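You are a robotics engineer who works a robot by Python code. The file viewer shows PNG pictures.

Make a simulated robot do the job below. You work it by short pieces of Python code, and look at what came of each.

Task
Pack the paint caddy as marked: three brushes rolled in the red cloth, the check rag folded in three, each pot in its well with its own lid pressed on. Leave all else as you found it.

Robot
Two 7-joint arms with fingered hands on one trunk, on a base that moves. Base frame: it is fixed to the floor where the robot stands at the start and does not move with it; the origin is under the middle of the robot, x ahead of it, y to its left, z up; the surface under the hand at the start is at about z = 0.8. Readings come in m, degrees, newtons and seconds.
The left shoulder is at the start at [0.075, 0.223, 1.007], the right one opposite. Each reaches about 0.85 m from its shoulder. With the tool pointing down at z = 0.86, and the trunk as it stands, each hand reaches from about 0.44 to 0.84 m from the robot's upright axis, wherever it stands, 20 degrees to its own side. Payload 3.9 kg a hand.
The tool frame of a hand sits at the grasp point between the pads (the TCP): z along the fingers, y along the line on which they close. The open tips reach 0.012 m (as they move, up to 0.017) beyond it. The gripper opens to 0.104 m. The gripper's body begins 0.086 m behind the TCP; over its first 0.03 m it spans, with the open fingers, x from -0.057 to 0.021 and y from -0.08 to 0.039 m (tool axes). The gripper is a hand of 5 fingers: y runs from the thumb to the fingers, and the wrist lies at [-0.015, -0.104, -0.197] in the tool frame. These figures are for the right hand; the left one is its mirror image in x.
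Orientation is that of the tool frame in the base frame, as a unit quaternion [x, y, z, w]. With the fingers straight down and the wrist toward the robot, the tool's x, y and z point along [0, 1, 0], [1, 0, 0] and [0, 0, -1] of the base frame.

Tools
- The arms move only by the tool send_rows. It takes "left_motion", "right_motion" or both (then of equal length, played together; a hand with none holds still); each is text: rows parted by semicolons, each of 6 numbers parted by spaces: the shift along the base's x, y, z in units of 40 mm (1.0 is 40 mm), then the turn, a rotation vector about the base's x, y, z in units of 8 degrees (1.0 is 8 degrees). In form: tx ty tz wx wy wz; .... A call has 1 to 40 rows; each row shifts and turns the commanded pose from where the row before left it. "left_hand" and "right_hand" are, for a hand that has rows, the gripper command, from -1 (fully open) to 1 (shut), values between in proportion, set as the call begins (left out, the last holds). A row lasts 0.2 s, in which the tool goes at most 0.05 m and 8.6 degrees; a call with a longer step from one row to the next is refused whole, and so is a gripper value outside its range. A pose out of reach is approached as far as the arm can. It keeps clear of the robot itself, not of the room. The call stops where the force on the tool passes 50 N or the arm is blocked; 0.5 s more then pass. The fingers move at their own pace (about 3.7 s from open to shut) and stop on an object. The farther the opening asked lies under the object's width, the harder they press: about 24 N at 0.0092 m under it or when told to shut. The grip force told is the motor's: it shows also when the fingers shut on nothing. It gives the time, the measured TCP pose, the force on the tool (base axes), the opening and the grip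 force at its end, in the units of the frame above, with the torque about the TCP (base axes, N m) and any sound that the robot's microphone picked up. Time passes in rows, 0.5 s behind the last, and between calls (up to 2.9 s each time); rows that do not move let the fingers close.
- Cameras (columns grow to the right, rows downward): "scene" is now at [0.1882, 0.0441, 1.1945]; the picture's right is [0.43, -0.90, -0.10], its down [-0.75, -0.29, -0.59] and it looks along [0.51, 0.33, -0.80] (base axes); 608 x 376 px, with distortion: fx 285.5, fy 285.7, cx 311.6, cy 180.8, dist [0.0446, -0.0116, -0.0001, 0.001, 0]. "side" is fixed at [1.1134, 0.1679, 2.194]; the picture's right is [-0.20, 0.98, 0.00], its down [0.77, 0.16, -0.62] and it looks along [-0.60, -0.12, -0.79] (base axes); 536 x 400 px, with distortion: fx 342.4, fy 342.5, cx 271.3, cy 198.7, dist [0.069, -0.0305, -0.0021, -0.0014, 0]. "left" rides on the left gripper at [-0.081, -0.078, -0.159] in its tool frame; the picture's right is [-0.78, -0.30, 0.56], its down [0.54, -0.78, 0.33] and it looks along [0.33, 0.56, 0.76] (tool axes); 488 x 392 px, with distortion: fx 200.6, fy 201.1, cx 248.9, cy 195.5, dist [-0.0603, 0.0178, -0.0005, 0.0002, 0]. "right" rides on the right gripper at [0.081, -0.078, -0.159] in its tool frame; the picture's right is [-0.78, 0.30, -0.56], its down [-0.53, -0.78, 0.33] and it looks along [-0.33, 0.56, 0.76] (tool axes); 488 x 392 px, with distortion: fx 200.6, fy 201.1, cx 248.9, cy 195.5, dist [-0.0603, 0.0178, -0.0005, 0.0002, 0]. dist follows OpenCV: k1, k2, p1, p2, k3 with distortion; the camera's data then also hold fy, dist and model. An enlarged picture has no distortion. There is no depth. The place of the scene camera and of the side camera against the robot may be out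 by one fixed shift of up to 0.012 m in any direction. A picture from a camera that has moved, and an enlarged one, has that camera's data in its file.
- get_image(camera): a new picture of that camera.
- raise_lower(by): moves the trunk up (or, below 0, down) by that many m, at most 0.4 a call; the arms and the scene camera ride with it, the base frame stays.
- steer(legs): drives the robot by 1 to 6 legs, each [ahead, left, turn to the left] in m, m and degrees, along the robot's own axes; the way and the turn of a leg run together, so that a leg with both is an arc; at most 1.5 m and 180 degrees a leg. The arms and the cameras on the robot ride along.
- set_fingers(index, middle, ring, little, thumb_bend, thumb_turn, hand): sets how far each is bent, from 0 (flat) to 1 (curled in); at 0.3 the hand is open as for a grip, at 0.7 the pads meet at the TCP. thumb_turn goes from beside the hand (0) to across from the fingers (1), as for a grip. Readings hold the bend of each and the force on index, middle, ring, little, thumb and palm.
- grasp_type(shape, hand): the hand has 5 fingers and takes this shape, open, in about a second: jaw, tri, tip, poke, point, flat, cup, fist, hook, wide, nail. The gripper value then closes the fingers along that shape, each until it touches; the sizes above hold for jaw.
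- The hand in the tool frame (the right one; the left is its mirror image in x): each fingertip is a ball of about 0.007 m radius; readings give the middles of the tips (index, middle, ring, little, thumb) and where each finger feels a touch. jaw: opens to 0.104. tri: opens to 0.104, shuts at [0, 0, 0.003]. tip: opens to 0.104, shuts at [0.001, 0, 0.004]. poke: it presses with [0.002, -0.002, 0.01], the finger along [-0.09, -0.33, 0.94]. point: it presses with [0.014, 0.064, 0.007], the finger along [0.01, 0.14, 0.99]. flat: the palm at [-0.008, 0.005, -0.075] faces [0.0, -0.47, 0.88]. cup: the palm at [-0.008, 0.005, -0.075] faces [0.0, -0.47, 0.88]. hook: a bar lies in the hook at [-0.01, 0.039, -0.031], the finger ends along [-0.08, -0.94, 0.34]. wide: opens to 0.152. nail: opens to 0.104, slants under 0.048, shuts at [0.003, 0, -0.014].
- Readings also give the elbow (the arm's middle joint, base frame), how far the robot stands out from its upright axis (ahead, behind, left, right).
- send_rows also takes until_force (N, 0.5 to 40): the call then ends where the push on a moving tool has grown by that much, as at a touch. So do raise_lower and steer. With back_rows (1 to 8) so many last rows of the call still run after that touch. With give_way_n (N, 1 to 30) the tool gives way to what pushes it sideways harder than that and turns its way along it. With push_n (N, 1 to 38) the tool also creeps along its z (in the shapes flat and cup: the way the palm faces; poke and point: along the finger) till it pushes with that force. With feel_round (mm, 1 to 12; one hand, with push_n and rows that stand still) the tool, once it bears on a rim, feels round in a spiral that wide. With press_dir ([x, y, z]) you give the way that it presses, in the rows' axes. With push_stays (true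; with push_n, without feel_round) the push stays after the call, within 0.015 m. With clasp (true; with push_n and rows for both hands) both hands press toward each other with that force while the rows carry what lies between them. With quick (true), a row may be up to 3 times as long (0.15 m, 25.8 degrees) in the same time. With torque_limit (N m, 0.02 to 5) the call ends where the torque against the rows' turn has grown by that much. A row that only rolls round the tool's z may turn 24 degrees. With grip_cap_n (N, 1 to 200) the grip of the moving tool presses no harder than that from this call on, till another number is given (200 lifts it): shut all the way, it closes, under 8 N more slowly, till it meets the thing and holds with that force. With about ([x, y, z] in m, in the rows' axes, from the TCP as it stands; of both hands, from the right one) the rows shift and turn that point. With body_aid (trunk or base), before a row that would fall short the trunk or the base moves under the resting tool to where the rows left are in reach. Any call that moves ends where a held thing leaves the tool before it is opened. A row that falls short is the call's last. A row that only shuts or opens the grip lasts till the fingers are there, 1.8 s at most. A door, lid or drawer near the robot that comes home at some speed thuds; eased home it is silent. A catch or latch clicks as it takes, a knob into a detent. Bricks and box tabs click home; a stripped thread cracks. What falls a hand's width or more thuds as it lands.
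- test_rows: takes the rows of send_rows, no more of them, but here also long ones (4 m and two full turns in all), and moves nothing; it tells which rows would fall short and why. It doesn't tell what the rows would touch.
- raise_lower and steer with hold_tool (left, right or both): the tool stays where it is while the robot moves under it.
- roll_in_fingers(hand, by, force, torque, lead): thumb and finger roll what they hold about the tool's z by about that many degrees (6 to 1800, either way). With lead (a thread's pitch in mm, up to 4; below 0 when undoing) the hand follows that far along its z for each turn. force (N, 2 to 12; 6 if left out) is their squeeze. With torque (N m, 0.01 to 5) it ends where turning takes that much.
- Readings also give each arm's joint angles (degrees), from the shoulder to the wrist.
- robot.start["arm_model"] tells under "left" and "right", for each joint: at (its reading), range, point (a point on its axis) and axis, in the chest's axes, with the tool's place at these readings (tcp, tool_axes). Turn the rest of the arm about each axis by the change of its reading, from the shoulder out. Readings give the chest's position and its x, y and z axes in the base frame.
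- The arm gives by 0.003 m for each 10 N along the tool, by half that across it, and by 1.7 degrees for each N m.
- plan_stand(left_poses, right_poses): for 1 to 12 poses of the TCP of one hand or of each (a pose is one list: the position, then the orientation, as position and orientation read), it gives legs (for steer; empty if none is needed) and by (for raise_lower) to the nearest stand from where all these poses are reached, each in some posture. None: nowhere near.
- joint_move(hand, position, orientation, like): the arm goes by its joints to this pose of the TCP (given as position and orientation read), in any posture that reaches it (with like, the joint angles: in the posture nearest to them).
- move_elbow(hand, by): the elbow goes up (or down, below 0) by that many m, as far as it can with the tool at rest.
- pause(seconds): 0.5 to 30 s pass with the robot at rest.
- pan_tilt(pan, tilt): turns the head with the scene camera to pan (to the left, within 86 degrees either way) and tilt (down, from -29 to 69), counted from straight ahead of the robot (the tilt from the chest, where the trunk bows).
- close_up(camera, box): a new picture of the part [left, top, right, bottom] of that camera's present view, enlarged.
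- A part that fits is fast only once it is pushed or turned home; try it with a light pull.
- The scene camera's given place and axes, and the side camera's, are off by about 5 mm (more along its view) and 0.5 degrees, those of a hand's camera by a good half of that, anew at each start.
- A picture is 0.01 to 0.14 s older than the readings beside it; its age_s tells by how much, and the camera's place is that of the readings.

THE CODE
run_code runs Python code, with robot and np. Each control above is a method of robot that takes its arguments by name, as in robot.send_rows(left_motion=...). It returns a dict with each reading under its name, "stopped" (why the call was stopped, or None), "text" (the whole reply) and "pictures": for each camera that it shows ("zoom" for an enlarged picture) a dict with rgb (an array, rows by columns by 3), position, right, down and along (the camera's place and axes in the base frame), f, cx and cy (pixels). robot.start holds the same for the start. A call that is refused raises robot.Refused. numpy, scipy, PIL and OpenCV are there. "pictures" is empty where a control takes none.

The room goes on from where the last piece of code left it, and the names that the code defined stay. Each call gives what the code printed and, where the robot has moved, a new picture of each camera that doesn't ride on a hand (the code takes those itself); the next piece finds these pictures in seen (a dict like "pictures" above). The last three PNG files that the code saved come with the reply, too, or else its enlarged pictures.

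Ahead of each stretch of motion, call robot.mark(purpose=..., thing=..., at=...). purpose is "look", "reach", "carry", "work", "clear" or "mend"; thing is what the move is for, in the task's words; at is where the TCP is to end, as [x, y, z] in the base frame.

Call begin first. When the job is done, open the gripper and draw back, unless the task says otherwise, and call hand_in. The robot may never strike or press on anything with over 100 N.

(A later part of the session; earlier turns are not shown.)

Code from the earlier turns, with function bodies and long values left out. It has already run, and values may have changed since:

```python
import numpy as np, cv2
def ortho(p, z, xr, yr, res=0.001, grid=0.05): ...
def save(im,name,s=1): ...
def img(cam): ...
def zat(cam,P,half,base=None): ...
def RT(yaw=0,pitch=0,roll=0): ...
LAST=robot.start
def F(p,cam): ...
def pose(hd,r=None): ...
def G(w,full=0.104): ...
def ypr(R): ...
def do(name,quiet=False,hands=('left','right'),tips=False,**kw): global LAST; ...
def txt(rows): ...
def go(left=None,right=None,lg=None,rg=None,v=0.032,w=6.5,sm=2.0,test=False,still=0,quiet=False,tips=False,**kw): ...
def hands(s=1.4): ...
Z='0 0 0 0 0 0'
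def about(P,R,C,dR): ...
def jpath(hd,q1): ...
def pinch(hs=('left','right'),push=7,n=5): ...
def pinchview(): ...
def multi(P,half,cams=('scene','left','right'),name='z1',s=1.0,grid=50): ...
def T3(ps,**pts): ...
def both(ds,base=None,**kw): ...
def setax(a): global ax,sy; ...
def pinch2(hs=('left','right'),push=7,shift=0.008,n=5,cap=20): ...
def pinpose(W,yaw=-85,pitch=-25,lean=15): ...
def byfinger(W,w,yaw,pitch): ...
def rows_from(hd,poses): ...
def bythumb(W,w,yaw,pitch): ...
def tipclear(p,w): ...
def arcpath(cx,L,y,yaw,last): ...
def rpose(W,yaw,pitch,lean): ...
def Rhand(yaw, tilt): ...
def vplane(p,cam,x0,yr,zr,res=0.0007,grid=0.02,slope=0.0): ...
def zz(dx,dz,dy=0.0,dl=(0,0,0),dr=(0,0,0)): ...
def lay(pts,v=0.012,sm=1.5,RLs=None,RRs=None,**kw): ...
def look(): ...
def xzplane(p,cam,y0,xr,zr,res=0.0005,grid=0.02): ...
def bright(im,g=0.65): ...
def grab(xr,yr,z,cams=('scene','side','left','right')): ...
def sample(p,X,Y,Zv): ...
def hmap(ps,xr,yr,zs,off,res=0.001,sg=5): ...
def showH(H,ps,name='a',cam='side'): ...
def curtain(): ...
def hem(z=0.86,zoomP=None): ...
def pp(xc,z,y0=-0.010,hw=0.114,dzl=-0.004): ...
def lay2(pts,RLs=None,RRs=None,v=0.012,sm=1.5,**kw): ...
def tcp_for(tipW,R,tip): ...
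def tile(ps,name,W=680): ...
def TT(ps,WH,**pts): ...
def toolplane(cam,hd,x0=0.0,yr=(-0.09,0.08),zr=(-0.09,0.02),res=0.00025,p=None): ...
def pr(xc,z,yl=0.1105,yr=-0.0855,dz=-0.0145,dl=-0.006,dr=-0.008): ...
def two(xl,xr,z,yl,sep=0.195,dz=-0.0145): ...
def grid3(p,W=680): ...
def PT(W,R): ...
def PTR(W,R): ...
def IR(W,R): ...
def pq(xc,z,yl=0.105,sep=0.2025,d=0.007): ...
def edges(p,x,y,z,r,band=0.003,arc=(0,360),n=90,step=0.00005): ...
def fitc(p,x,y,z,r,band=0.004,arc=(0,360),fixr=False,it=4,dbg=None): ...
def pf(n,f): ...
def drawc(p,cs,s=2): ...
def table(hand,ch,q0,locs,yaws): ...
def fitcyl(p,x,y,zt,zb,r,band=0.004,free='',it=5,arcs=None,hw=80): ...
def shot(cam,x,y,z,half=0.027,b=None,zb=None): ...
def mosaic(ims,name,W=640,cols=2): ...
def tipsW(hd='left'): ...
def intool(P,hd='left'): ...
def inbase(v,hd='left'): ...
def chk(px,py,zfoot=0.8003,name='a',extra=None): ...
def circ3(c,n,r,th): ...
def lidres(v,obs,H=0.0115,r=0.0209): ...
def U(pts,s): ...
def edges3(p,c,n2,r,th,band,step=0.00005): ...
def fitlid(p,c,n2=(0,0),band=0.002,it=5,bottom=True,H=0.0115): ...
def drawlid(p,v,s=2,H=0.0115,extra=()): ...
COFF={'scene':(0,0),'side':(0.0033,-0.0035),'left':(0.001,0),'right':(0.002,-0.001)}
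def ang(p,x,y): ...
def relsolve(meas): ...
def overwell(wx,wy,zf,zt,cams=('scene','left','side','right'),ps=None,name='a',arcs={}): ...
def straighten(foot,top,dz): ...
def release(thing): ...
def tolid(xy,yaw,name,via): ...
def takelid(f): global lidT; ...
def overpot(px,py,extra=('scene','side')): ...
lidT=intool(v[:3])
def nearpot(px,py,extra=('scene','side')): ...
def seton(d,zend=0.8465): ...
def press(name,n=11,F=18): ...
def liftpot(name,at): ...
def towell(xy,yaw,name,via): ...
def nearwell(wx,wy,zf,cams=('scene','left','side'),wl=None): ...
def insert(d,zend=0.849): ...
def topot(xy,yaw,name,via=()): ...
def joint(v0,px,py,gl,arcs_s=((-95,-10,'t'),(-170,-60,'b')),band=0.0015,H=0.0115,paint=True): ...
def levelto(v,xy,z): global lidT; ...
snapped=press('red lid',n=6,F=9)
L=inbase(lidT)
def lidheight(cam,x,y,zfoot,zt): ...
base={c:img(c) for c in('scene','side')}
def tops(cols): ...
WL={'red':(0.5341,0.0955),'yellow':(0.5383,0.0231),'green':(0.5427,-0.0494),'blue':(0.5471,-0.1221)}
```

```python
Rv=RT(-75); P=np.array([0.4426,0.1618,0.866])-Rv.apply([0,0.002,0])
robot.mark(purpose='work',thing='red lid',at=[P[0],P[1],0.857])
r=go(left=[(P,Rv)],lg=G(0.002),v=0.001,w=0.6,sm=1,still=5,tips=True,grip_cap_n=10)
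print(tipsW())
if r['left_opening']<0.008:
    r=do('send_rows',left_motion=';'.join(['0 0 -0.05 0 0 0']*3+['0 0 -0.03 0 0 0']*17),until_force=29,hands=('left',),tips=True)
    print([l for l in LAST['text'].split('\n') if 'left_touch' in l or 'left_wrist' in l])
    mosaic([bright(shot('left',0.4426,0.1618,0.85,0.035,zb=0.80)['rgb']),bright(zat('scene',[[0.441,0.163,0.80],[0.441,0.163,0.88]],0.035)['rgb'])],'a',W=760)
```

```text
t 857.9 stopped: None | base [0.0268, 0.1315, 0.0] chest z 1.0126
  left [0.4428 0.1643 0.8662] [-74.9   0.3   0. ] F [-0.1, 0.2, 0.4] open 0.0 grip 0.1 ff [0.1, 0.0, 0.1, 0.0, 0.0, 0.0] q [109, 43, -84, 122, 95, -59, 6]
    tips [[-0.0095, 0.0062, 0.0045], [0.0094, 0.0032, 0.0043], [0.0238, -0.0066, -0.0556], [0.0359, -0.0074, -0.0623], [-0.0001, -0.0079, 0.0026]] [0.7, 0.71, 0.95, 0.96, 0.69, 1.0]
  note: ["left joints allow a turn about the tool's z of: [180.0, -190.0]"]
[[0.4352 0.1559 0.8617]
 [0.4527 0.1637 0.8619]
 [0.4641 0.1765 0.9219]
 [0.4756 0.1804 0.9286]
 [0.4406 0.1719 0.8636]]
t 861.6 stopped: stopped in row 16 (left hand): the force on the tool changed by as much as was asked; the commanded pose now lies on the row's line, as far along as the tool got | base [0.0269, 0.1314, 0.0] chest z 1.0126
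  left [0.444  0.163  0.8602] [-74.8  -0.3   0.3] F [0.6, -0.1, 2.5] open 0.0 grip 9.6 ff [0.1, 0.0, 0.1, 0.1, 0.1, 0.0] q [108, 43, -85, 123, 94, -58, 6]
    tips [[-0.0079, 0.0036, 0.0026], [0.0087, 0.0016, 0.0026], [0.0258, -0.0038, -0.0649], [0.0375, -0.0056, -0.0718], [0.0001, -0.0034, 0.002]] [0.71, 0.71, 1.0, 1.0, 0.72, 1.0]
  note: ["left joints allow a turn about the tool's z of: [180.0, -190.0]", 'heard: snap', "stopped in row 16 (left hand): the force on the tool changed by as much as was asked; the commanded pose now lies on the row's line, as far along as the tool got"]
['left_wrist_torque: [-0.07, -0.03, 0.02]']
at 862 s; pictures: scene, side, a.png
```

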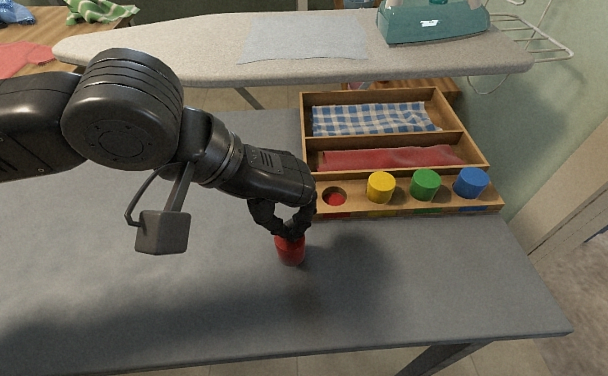

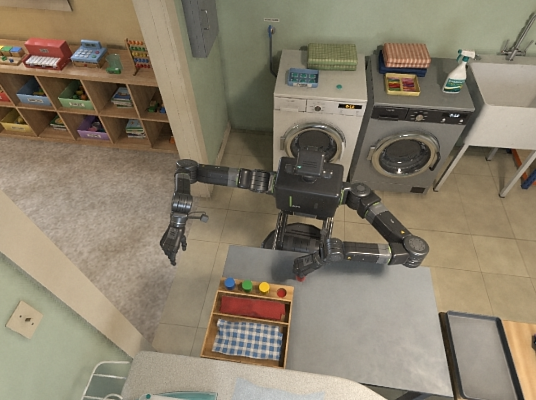

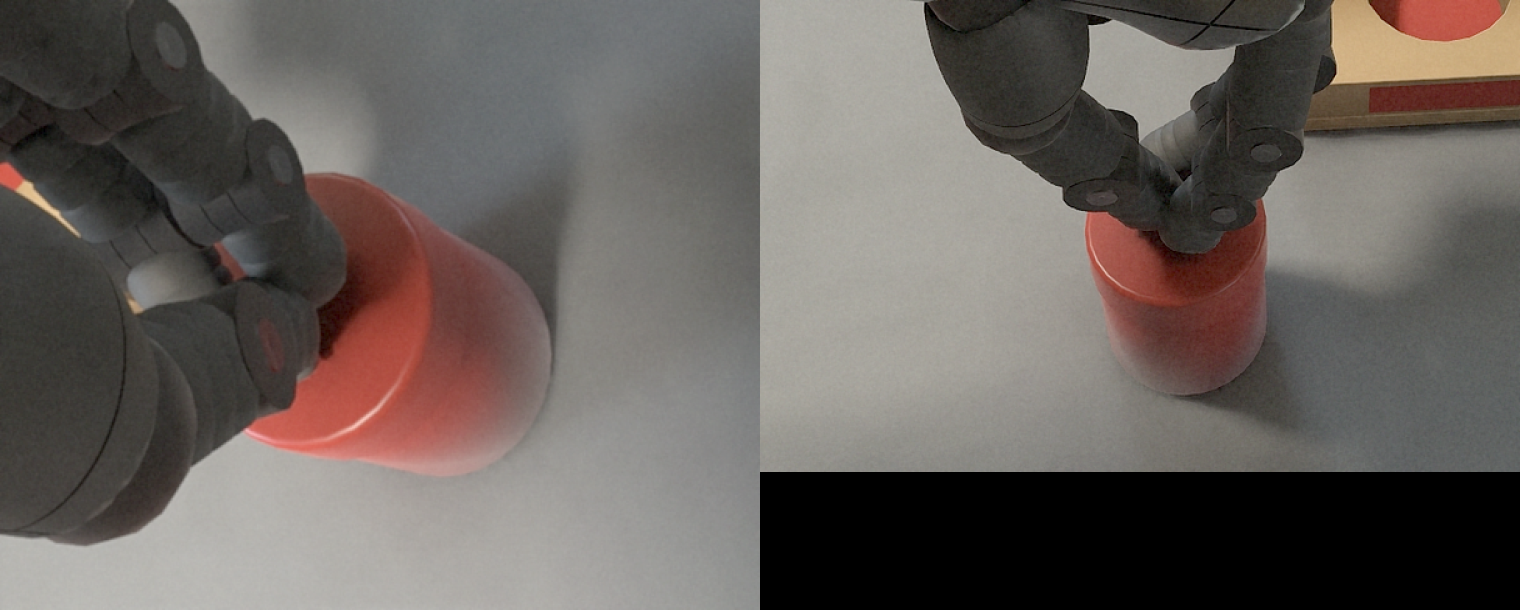

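```python
robot.mark(purpose='reach',thing='red pot',at=[0.443,0.162,0.847])
r=do('send_rows',left_motion='0 0 0.1 0 0 0;0 0 0.06 0 0 0;'+';'.join([Z]*7),left_hand=G(0.054),grip_cap_n=200,hands=('left',),tips=True)
ftL=lidheight('left',0.443,0.1615,0.8003,0.8475); ftS=lidheight('scene',0.44,0.1625,0.8003,0.8475)
if r['left_opening']>0.05:
    P=np.array([ftL['x']+0.0003,ftL['y']-0.0005,0.8468])
    r=go(left=[(P,Rv)],v=0.005,sm=1.5,until_force=2.5)
    if pose('left')[0][2]<0.849:
        r=do('send_rows',left_motion=';'.join([Z]*4),left_hand=1,hands=('left',),tips=True)
        lidT=intool([P[0],P[1]+0.0005,0.8472])
        robot.mark(purpose='carry',thing='red pot',at=[0.535,0.095,0.852])
        r=do('send_rows',left_motion='0 0 0.08 0 0 0;0 0 0.17 0 0 0;0 0 0.25 0 0 0;0 0 0.3 0 0 0;'+Z,hands=('left',),tips=True)
L=inbase(lidT); mosaic([bright(shot('left',L[0],L[1],L[2],0.035,zb=0.80)['rgb']),bright(zat('scene',[[0.441,0.163,0.80],[0.441,0.163,0.88]],0.035)['rgb'])],'a',W=760)
```

```text
t 863.5 stopped: None | base [0.0268, 0.1315, 0.0] chest z 1.013
  left [0.4422 0.1646 0.8655] [-74.9   0.1   0. ] F [-0.3, 0.4, 0.3] open 0.0539 grip 0.1 ff [0.1, 0.0, 0.0, 0.0, 0.0, 0.0] q [109, 43, -84, 122, 95, -59, 6]
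    tips [[-0.0087, 0.0339, 0.0043], [0.0098, 0.0339, 0.0037], [0.0251, -0.007, -0.0561], [0.0357, -0.0086, -0.0618], [0.0, -0.0353, 0.0024]] [0.49, 0.49, 0.95, 0.96, 0.49, 1.0]
  note: ["left joints allow a turn about the tool's z of: [180.0, -190.0]"]
left foot 0.4426 0.1617 top z 0.8468 height 0.0465 0.99 1.0
scene foot 0.4394 0.1632 top z 0.8471 height 0.0468 1.0 0.73
t 865.0 stopped: None | base [0.0268, 0.1315, 0.0] chest z 1.013
  left [0.443  0.1603 0.8468] [-74.9   0.1   0. ] F [-0.3, 0.2, 0.3] open 0.0539 grip 0.1 ff [0.1, 0.1, 0.0, 0.0, 0.0, 0.0] q [107, 42, -86, 123, 92, -57, 7]
  note: ["left joints allow a turn about the tool's z of: [180.0, -190.0]"]
t 867.0 stopped: None | base [0.0268, 0.1315, 0.0] chest z 1.013
  left [0.443  0.1604 0.8466] [-74.9   0.1   0. ] F [-0.1, 0.6, 0.1] open 0.0302 grip 23.9 ff [12.0, 10.9, 0.1, 0.0, 22.9, 0.1] q [107, 42, -86, 123, 92, -57, 7]
    tips [[-0.0088, 0.0233, 0.0038], [0.0093, 0.0222, 0.0046], [0.0247, -0.0072, -0.0631], [0.0361, -0.008, -0.0679], [0.0002, -0.0264, 0.0025]] [0.58, 0.59, 1.0, 1.0, 0.56, 1.0]
  note: ["left joints allow a turn about the tool's z of: [180.0, -190.0]"]
t 868.2 stopped: None | base [0.0268, 0.1315, 0.0] chest z 1.013
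  left [0.4432 0.161  0.8788] [-74.9   0.1   0. ] F [-0.3, 0.4, -0.7] open 0.0304 grip 24.0 ff [12.1, 11.3, 0.0, 0.1, 22.9, 0.0] q [110, 42, -83, 122, 96, -60, 6]
    tips [[-0.0088, 0.0233, 0.0038], [0.0093, 0.0222, 0.0046], [0.0253, -0.0053, -0.0656], [0.0375, -0.0057, -0.0715], [0.0002, -0.0264, 0.0025]] [0.58, 0.59, 1.0, 1.0, 0.56, 1.0]
  note: ["left joints allow a turn about the tool's z of: [180.0, -200.0]"]
at 868 s; pictures: scene, side, a.png
```

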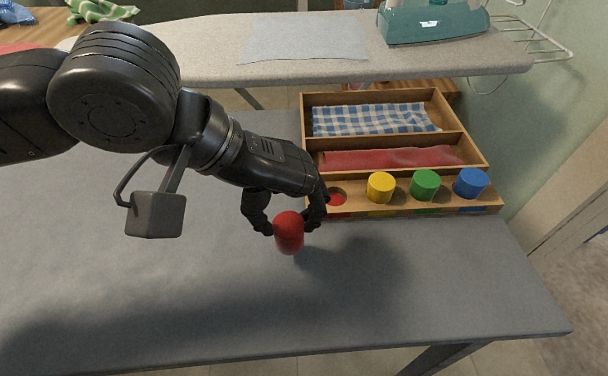

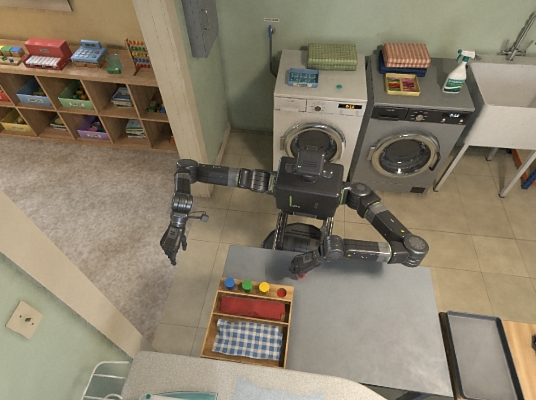

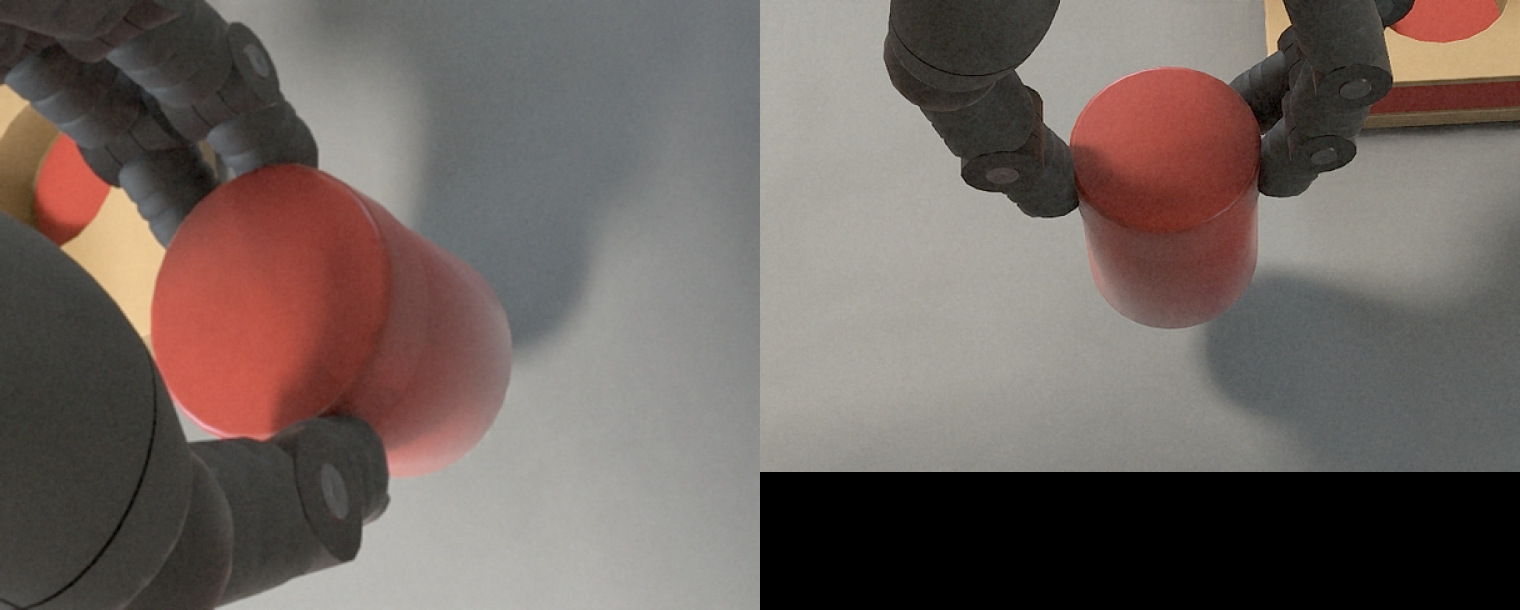

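```python
if towell(np.array([0.536,0.0952]),-55,'red pot',[(0.49,0.13,0.897)]):
    foot,top=overwell(0.5341,0.0955,0.8437,0.8905,cams=('scene','left','side'))
```

```text
10 rows: every row is in reach
left fingertips at the last pose, as now bent (base frame): [[0.542, 0.07, 0.846], [0.557, 0.081, 0.846], [0.554, 0.112, 0.916], [0.564, 0.12, 0.921], [0.522, 0.115, 0.847]]
t 870.4 stopped: None | base [0.0268, 0.1315, 0.0] chest z 1.0125
  left [0.537  0.093  0.8898] [-55.3  -0.1  -0. ] F [-0.4, 0.6, -0.6] open 0.0304 grip 24.2 ff [12.2, 11.3, 0.1, 0.0, 23.0, 0.0] q [114, 26, -88, 103, 86, -60, 26]
    tips [[-0.0088, 0.0233, 0.0038], [0.0093, 0.0222, 0.0046], [0.0253, -0.0053, -0.0656], [0.0375, -0.0057, -0.0715], [0.0002, -0.0264, 0.0025]] [0.58, 0.59, 1.0, 1.0, 0.56, 1.0]
  note: ["left joints allow a turn about the tool's z of: [130.0, -160.0]"]
scene well 0.5340 0.0956 (1.00) foot +0.0016 -0.0006 (0.98) top +0.0019 -0.0014 (0.88)
left well 0.5361 0.0949 (0.98) foot +0.0015 -0.0005 (1.00) top +0.0014 -0.0016 (0.90)
side well 0.5373 0.0918 (1.00) foot +0.0019 -0.0006 (0.79) 
foot [ 1.800e-03 -6.000e-04  8.434e-01] [-0.0001  0.0001  0.0001 -0.     -0.     -0.    ]
top [ 1.000e-04 -1.300e-03  8.924e-01] [ 0.     -0.0001 -0.      0.0001]
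at 870 s; pictures: scene, side, a.png
```

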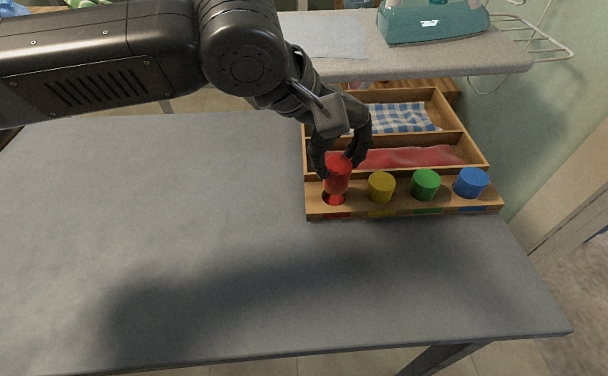

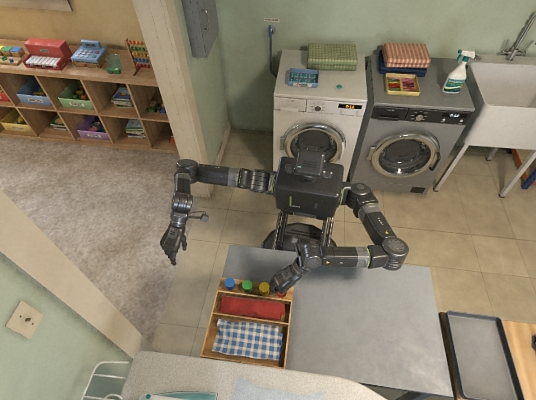

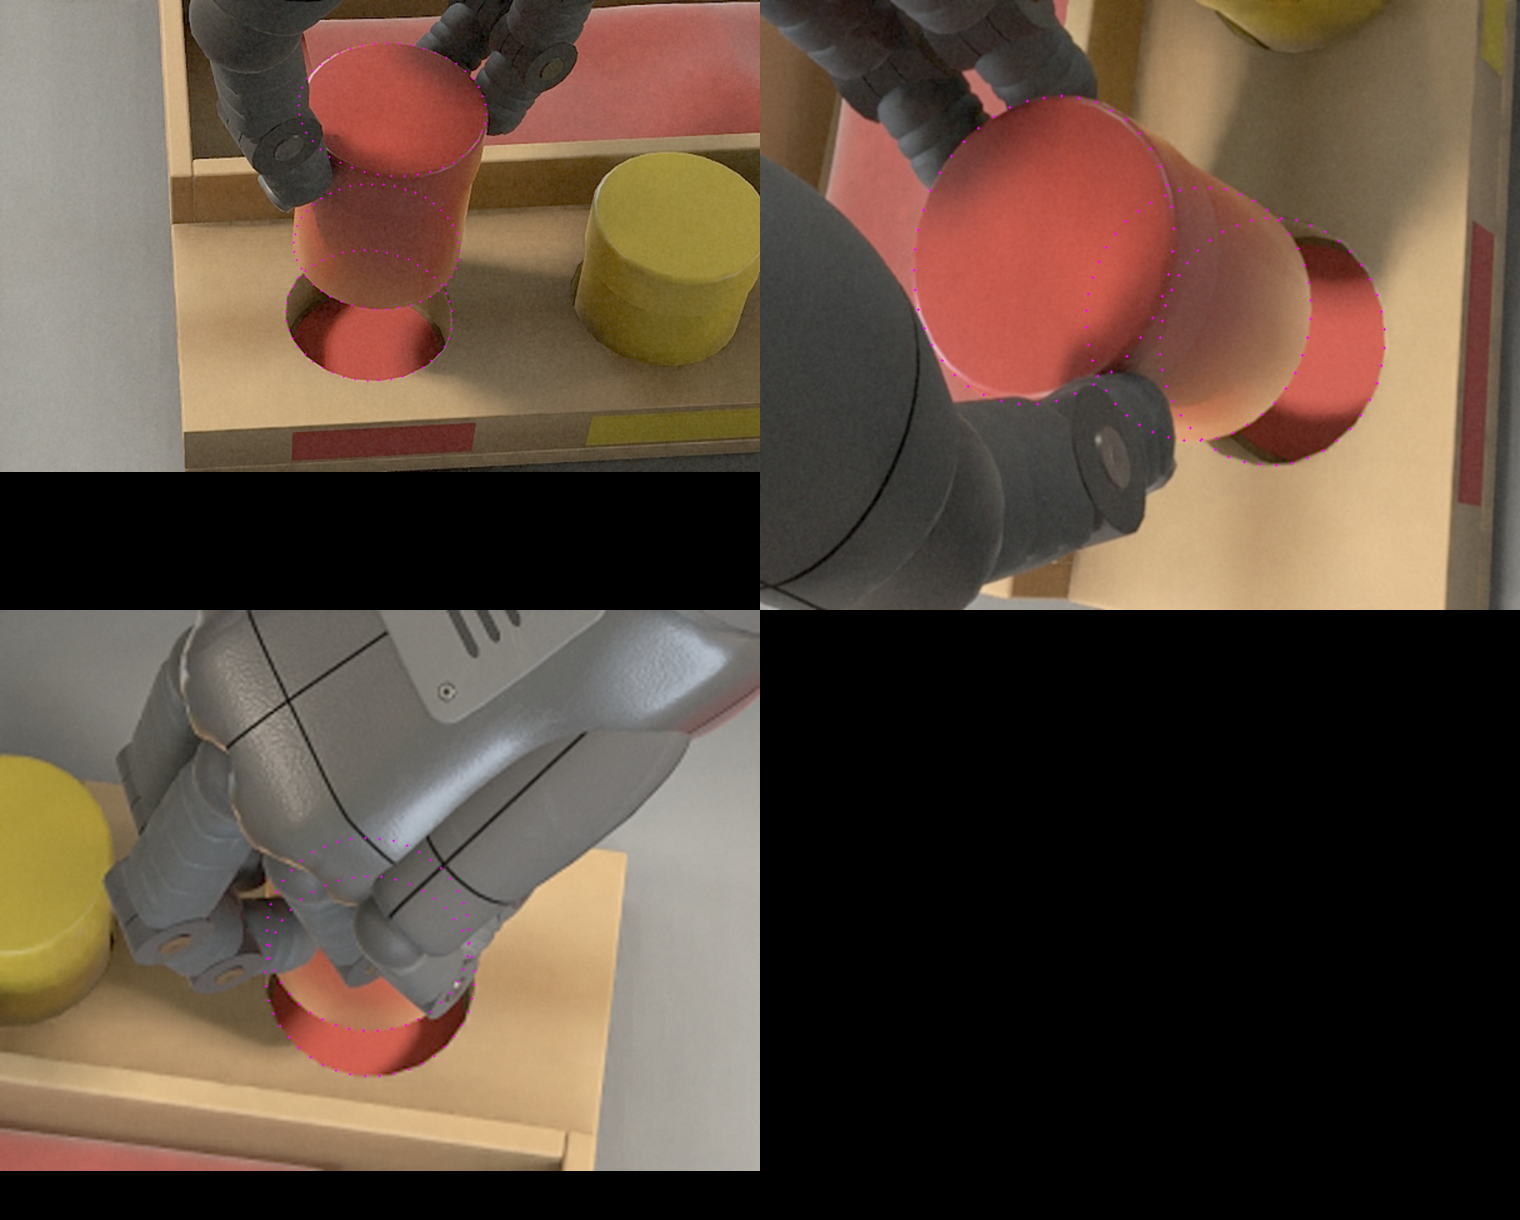

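```python
top=np.array([0.0018,-0.0015,0.8903]); dzf=foot[2]-pose('left')[0][2]
P,R2=straighten(foot,top,-0.0195); print(P,ypr(R2))
r=go(left=[(P,R2)],v=0.006,w=1.5,sm=1.5,still=1)
nearwell(0.534,0.0956,pose('left')[0][2]+dzf,wl={'scene':(0.534,0.0956),'left':(0.5361,0.0949),'side':(0.5373,0.0918)})
```

```text
[0.5352 0.0945 0.8703] [-55.3  -1.1  -0.7]
t 871.8 stopped: None | base [0.0268, 0.1315, 0.0] chest z 1.0126
  left [0.5351 0.0949 0.8704] [-55.4  -0.8  -0.5] F [-0.4, 0.2, -0.5] open 0.0304 grip 23.9 ff [12.1, 11.3, 0.1, 0.1, 23.0, 0.0] q [112, 27, -89, 104, 83, -58, 27]
  note: ["left joints allow a turn about the tool's z of: [150.0, -170.0]"]
scene well 0.5340 0.0956 (1.00) foot -0.0005 +0.0008 (1.00)
left well 0.5363 0.0949 (0.93) foot -0.0004 +0.0008 (1.00)
side well 0.5375 0.0919 (0.90) foot +0.0001 +0.0008 (0.86)
at 872 s; pictures: scene, side, a.png
```

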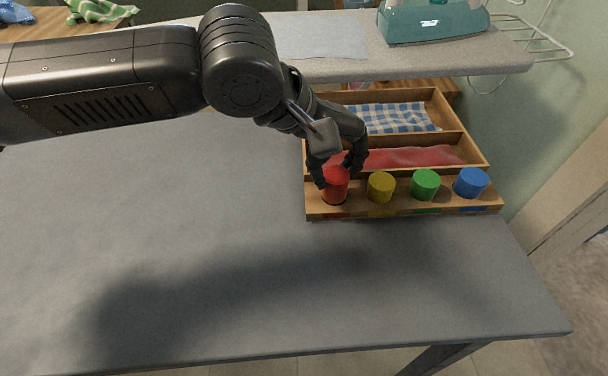

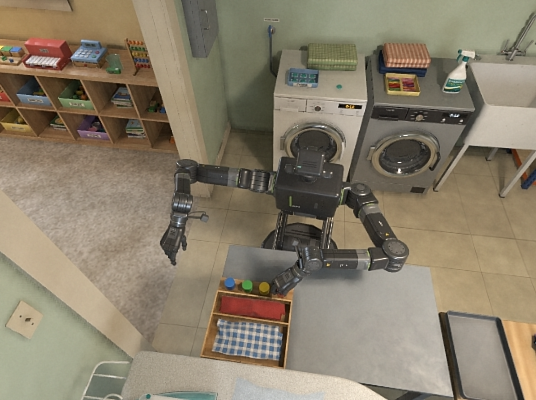

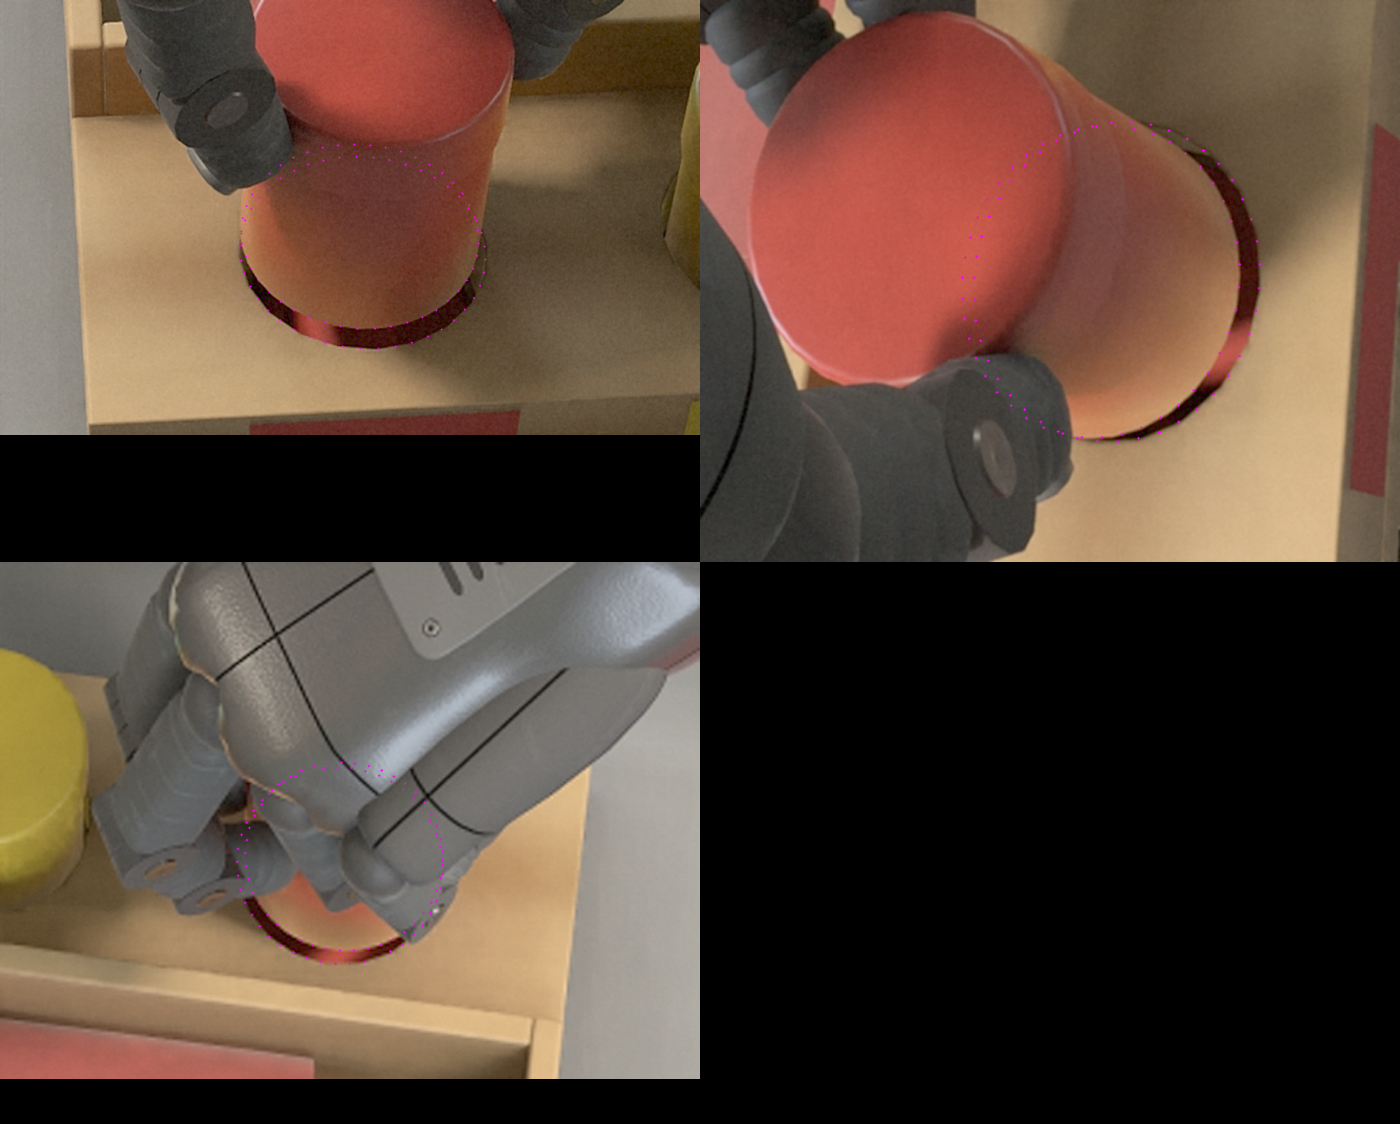

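```python
r=insert([0.0002,-0.0007],zend=0.849)
if pose('left')[0][2]<0.853:
    robot.mark(purpose='clear',thing='red pot',at=[0.53,0.33,0.95])
    r=do('send_rows',left_motion='0 0 0.02 0 0 0;'+';'.join([Z]*3),left_hand=G(0.052),hands=('left',),tips=True)
    if r['left_opening']>0.048:
        T,R=pose('left')
        PL=[(T+[0,0,0.035],R),(T+[0,0.05,0.07],R),(np.array([0.53,0.33,0.95]),RT(-55))]
        r=go(left=PL,v=[0.018,0.03,0.036],sm=2.5,still=1)
xr=(0.49,0.85); yr=(-0.18,0.18)
save(bright(zat('scene',[[x,y,0.82] for x in xr for y in yr],0.005)['rgb']),'a',2)
save(zat('side',[[x,y,0.82] for x in xr for y in yr],0.005)['rgb'],'b',2)
hands()
```

```text
t 874.8 stopped: stopped in row 11 (left hand): the force on the tool changed by as much as was asked; the commanded pose now lies on the row's line, as far along as the tool got | base [0.0268, 0.1315, 0.0] chest z 1.0125
  left [0.535  0.0947 0.8513] [-55.3  -0.8  -0.6] F [-0.2, 0.4, 1.0] open 0.0302 grip 24.2 ff [12.1, 11.2, 0.0, 0.1, 22.9, 0.0] q [110, 27, -90, 105, 81, -56, 28]
    tips [[-0.0088, 0.0233, 0.0038], [0.0093, 0.0222, 0.0046], [0.0253, -0.0053, -0.0656], [0.0375, -0.0057, -0.0715], [0.0002, -0.0264, 0.0025]] [0.58, 0.59, 1.0, 1.0, 0.56, 1.0]
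  note: ["left joints allow a turn about the tool's z of: [170.0, -170.0]", "stopped in row 11 (left hand): the force on the tool changed by as much as was asked; the commanded pose now lies on the row's line, as far along as the tool got"]
t 876.8 stopped: None | base [0.0268, 0.1315, 0.0] chest z 1.0126
  left [0.535  0.0949 0.8522] [-55.3  -0.8  -0.6] F [-0.2, 0.6, 0.2] open 0.0515 grip 0.0 ff [0.0, 0.0, 0.1, 0.0, 0.0, 0.0] q [110, 27, -90, 105, 81, -56, 28]
    tips [[-0.0086, 0.0329, 0.0046], [0.0094, 0.033, 0.0045], [0.025, -0.0073, -0.0551], [0.0369, -0.0078, -0.0624], [-0.0006, -0.0343, 0.0027]] [0.5, 0.5, 0.95, 0.96, 0.5, 1.0]
  note: ["left joints allow a turn about the tool's z of: [170.0, -170.0]"]
t 879.7 stopped: None | base [0.0268, 0.1315, 0.0] chest z 1.013
  left [0.5303 0.33   0.95  ] [-54.8  -0.3   0. ] F [-0.3, 0.1, 0.2] open 0.0515 grip 0.0 ff [0.1, 0.0, 0.1, 0.1, 0.1, 0.1] q [115, 60, -78, 107, 106, -72, -5]
  note: ["left joints allow a turn about the tool's z of: [150.0, -190.0]"]
at 880 s; pictures: scene, side, a.png, b.png, h.png
```

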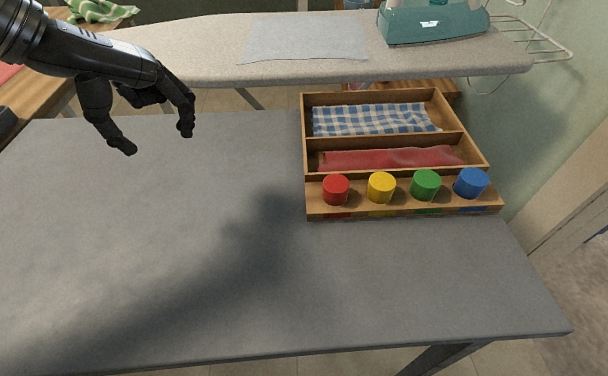

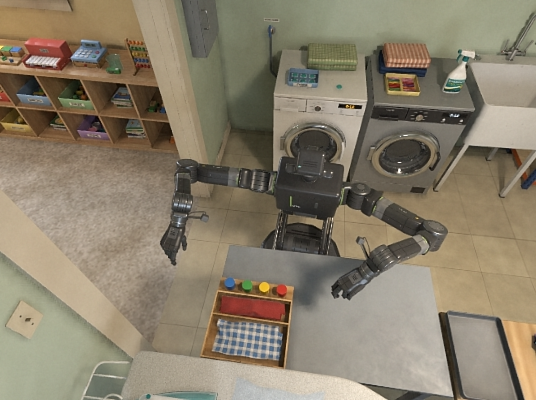

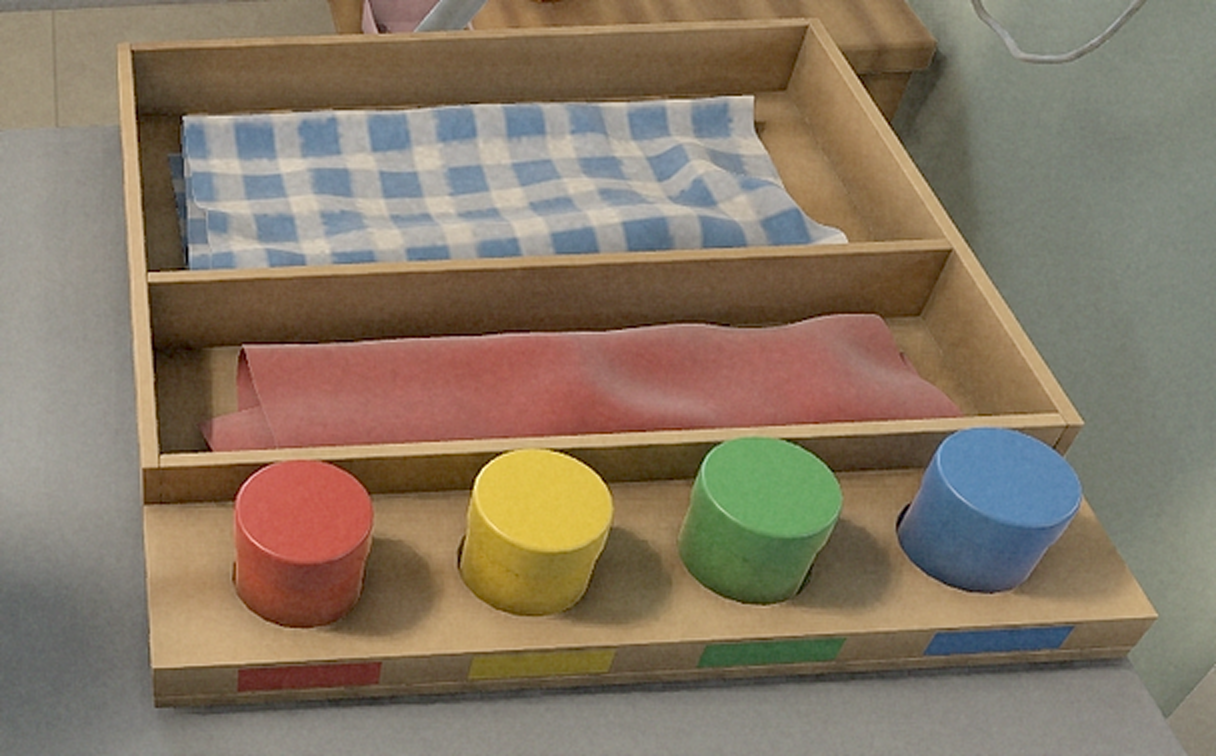

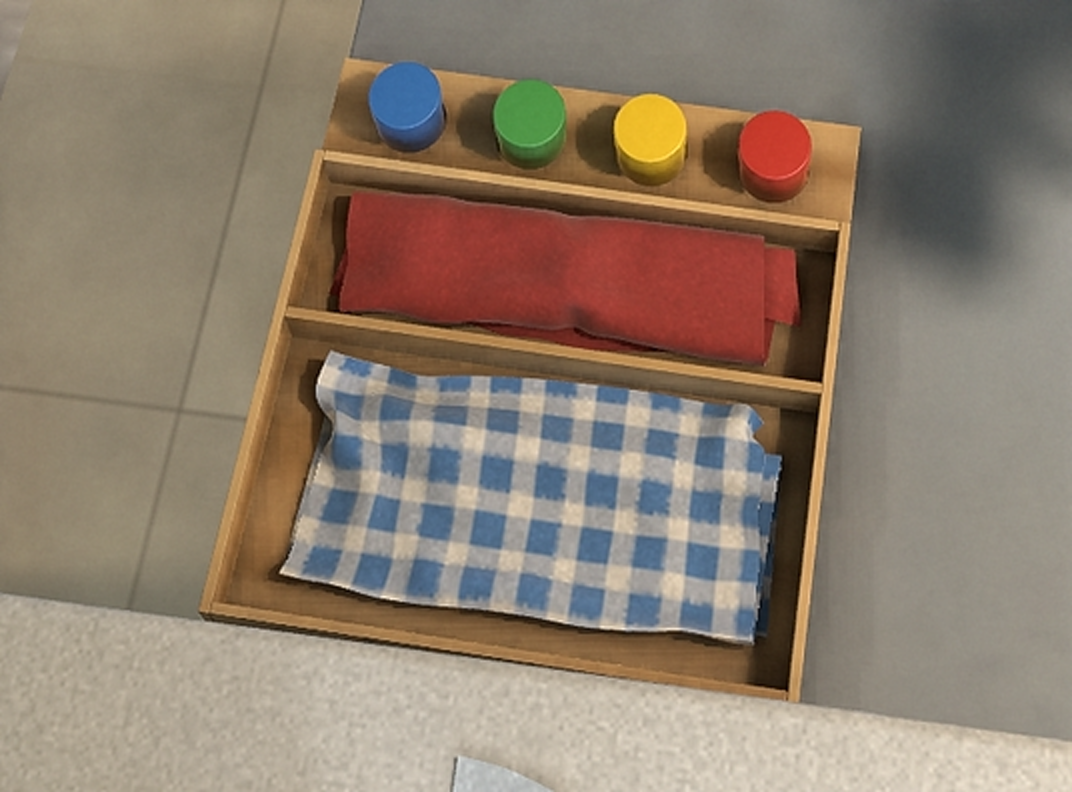

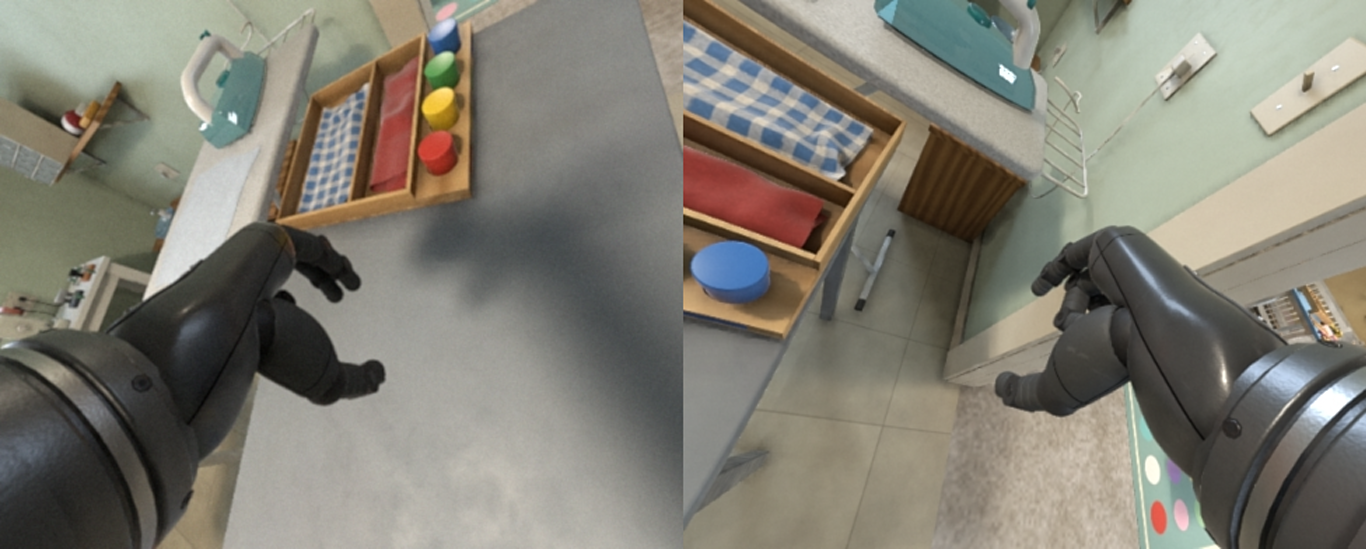

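```python
base={c:img(c) for c in('scene','side')}
tops(['red','yellow','green','blue'])
ims=[bright(zat('left',[[0.58,0.14,0.81],[0.67,0.14,0.81],[0.6,0.03,0.83]],0.01)['rgb']),bright(zat('left',[[0.67,0.14,0.81],[0.81,0.14,0.81],[0.75,0.0,0.83]],0.01)['rgb']),
     bright(zat('right',[[0.59,-0.15,0.81],[0.68,-0.15,0.81],[0.64,-0.06,0.83]],0.01)['rgb']),bright(zat('right',[[0.68,-0.15,0.81],[0.83,-0.15,0.81],[0.75,-0.03,0.83]],0.01)['rgb'])]
mosaic(ims,'a',W=760)
p=F(zat('side',[[x,y,0.82] for x in xr for y in yr],0.005),'side'); save(ortho(p,0.817,(0.49,0.86),(-0.19,0.19),0.0004,0.02),'b')
s0=robot.start['pictures']['side']['rgb']; save(np.hstack([s0,base['side']['rgb']]),'c',1.5)
```

```text
red [-8.000e-04 -0.000e+00  8.518e-01] [ 0.  0. -0. -0.]
yellow [-7.000e-04 -7.000e-04  8.518e-01] [ 0.      0.0001 -0.     -0.0001]
green [1.000e-04 9.000e-04 8.521e-01] [ 0.      0.0001 -0.     -0.0001]
blue [-4.000e-04 -6.000e-04  8.522e-01] [ 0.0001  0.0002 -0.0001 -0.0002]
at 880 s; pictures: a.png, b.png, c.png
```

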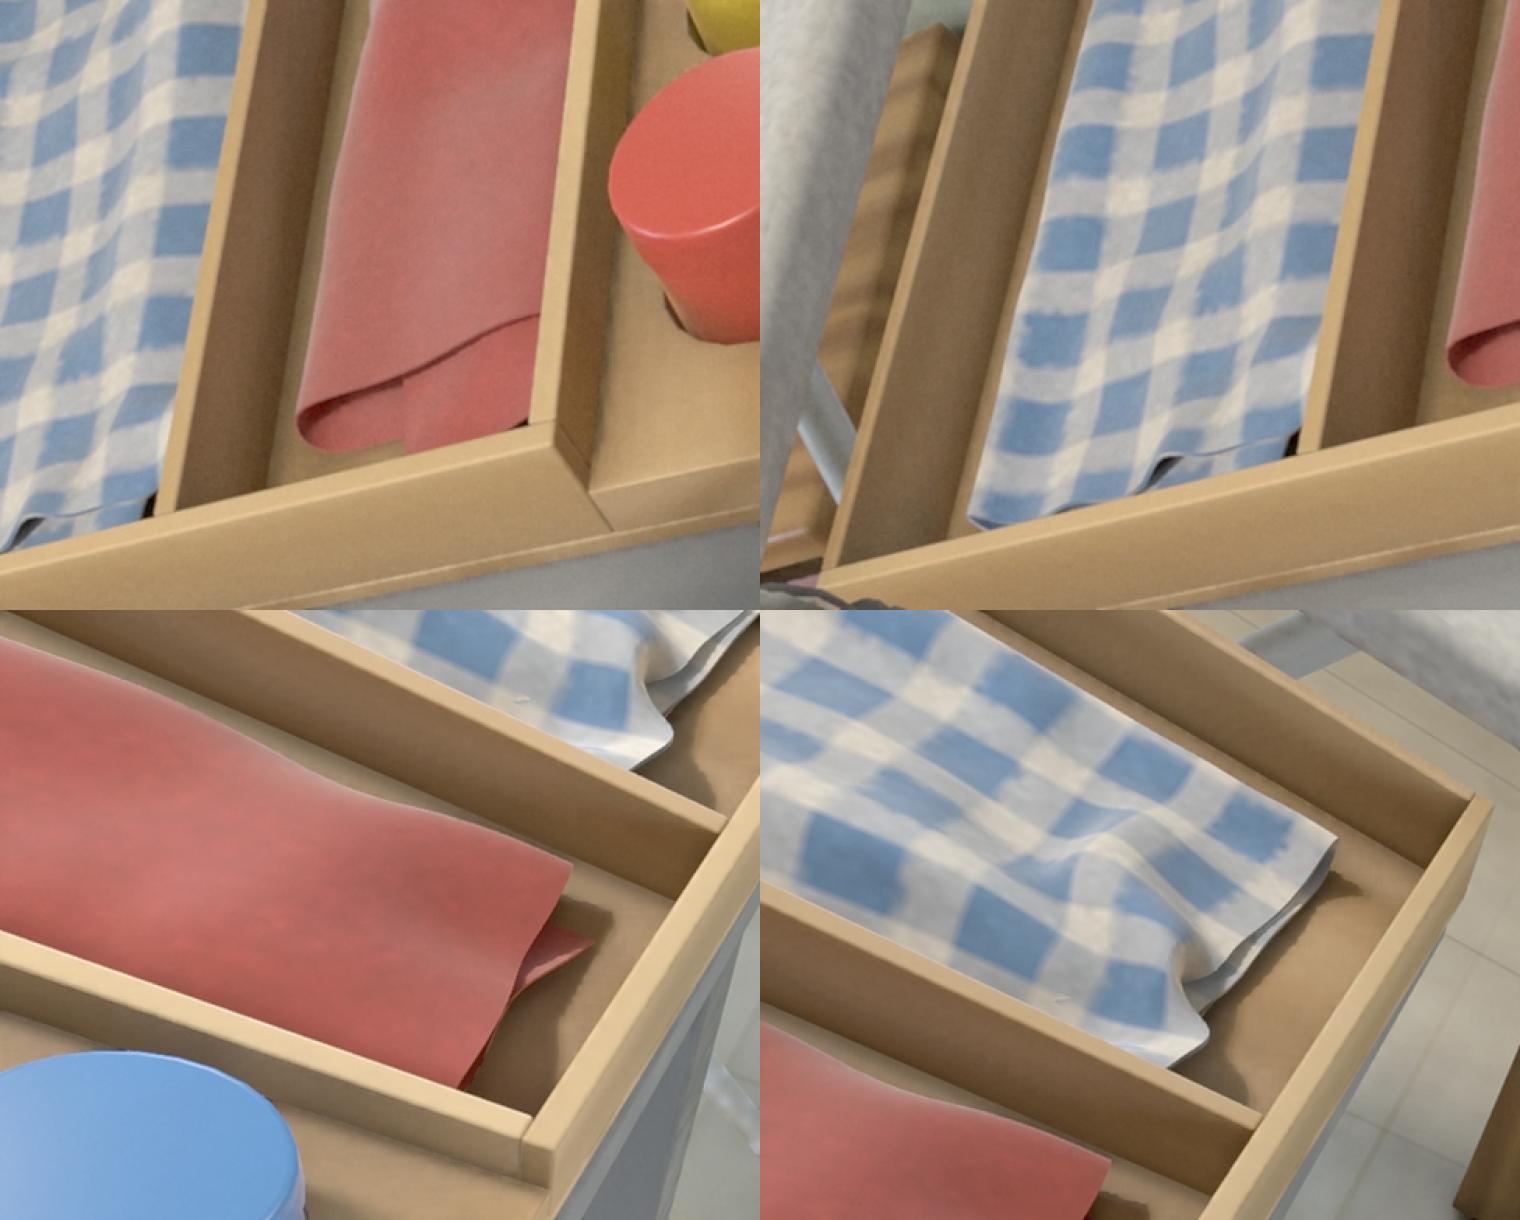

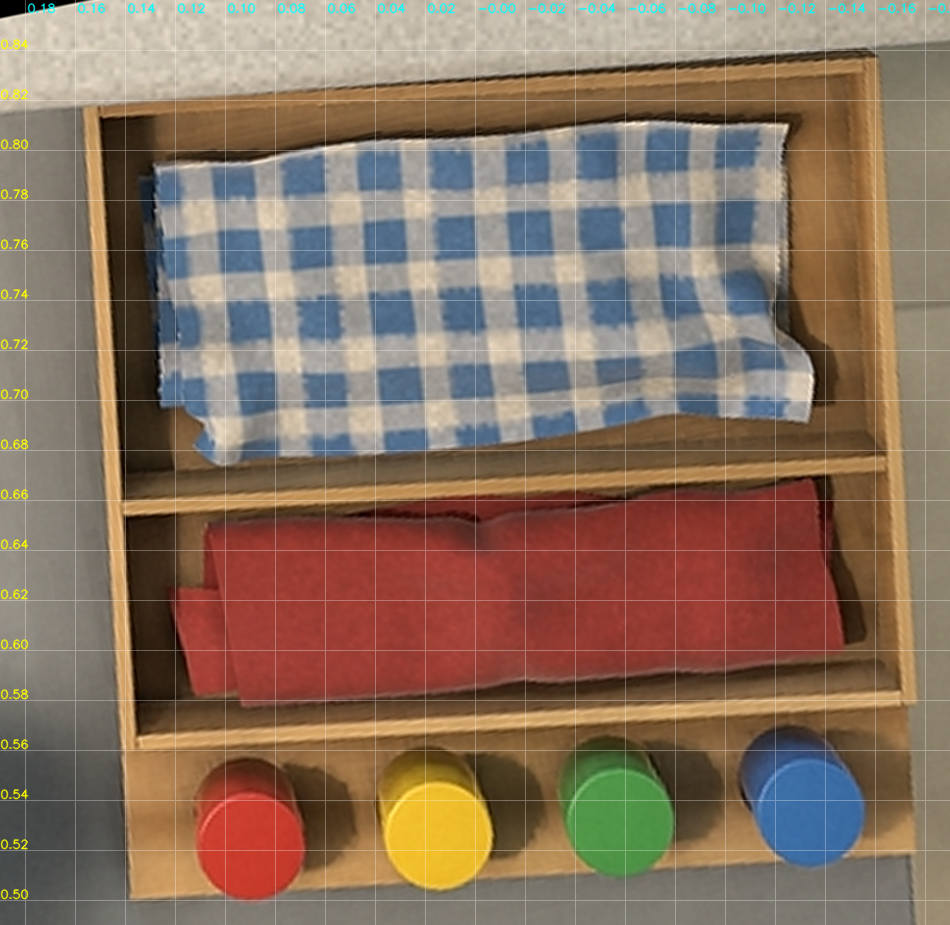

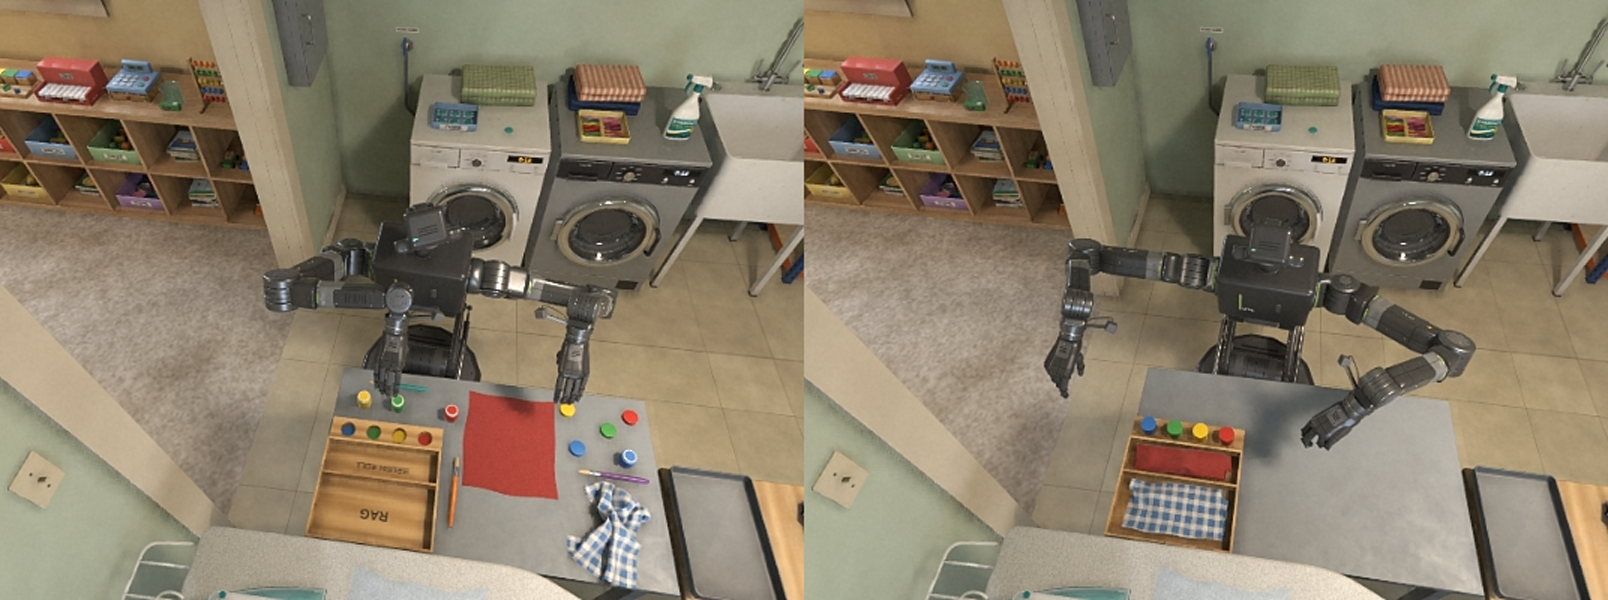

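Request:
hand_in()

```text
Handed in.
```

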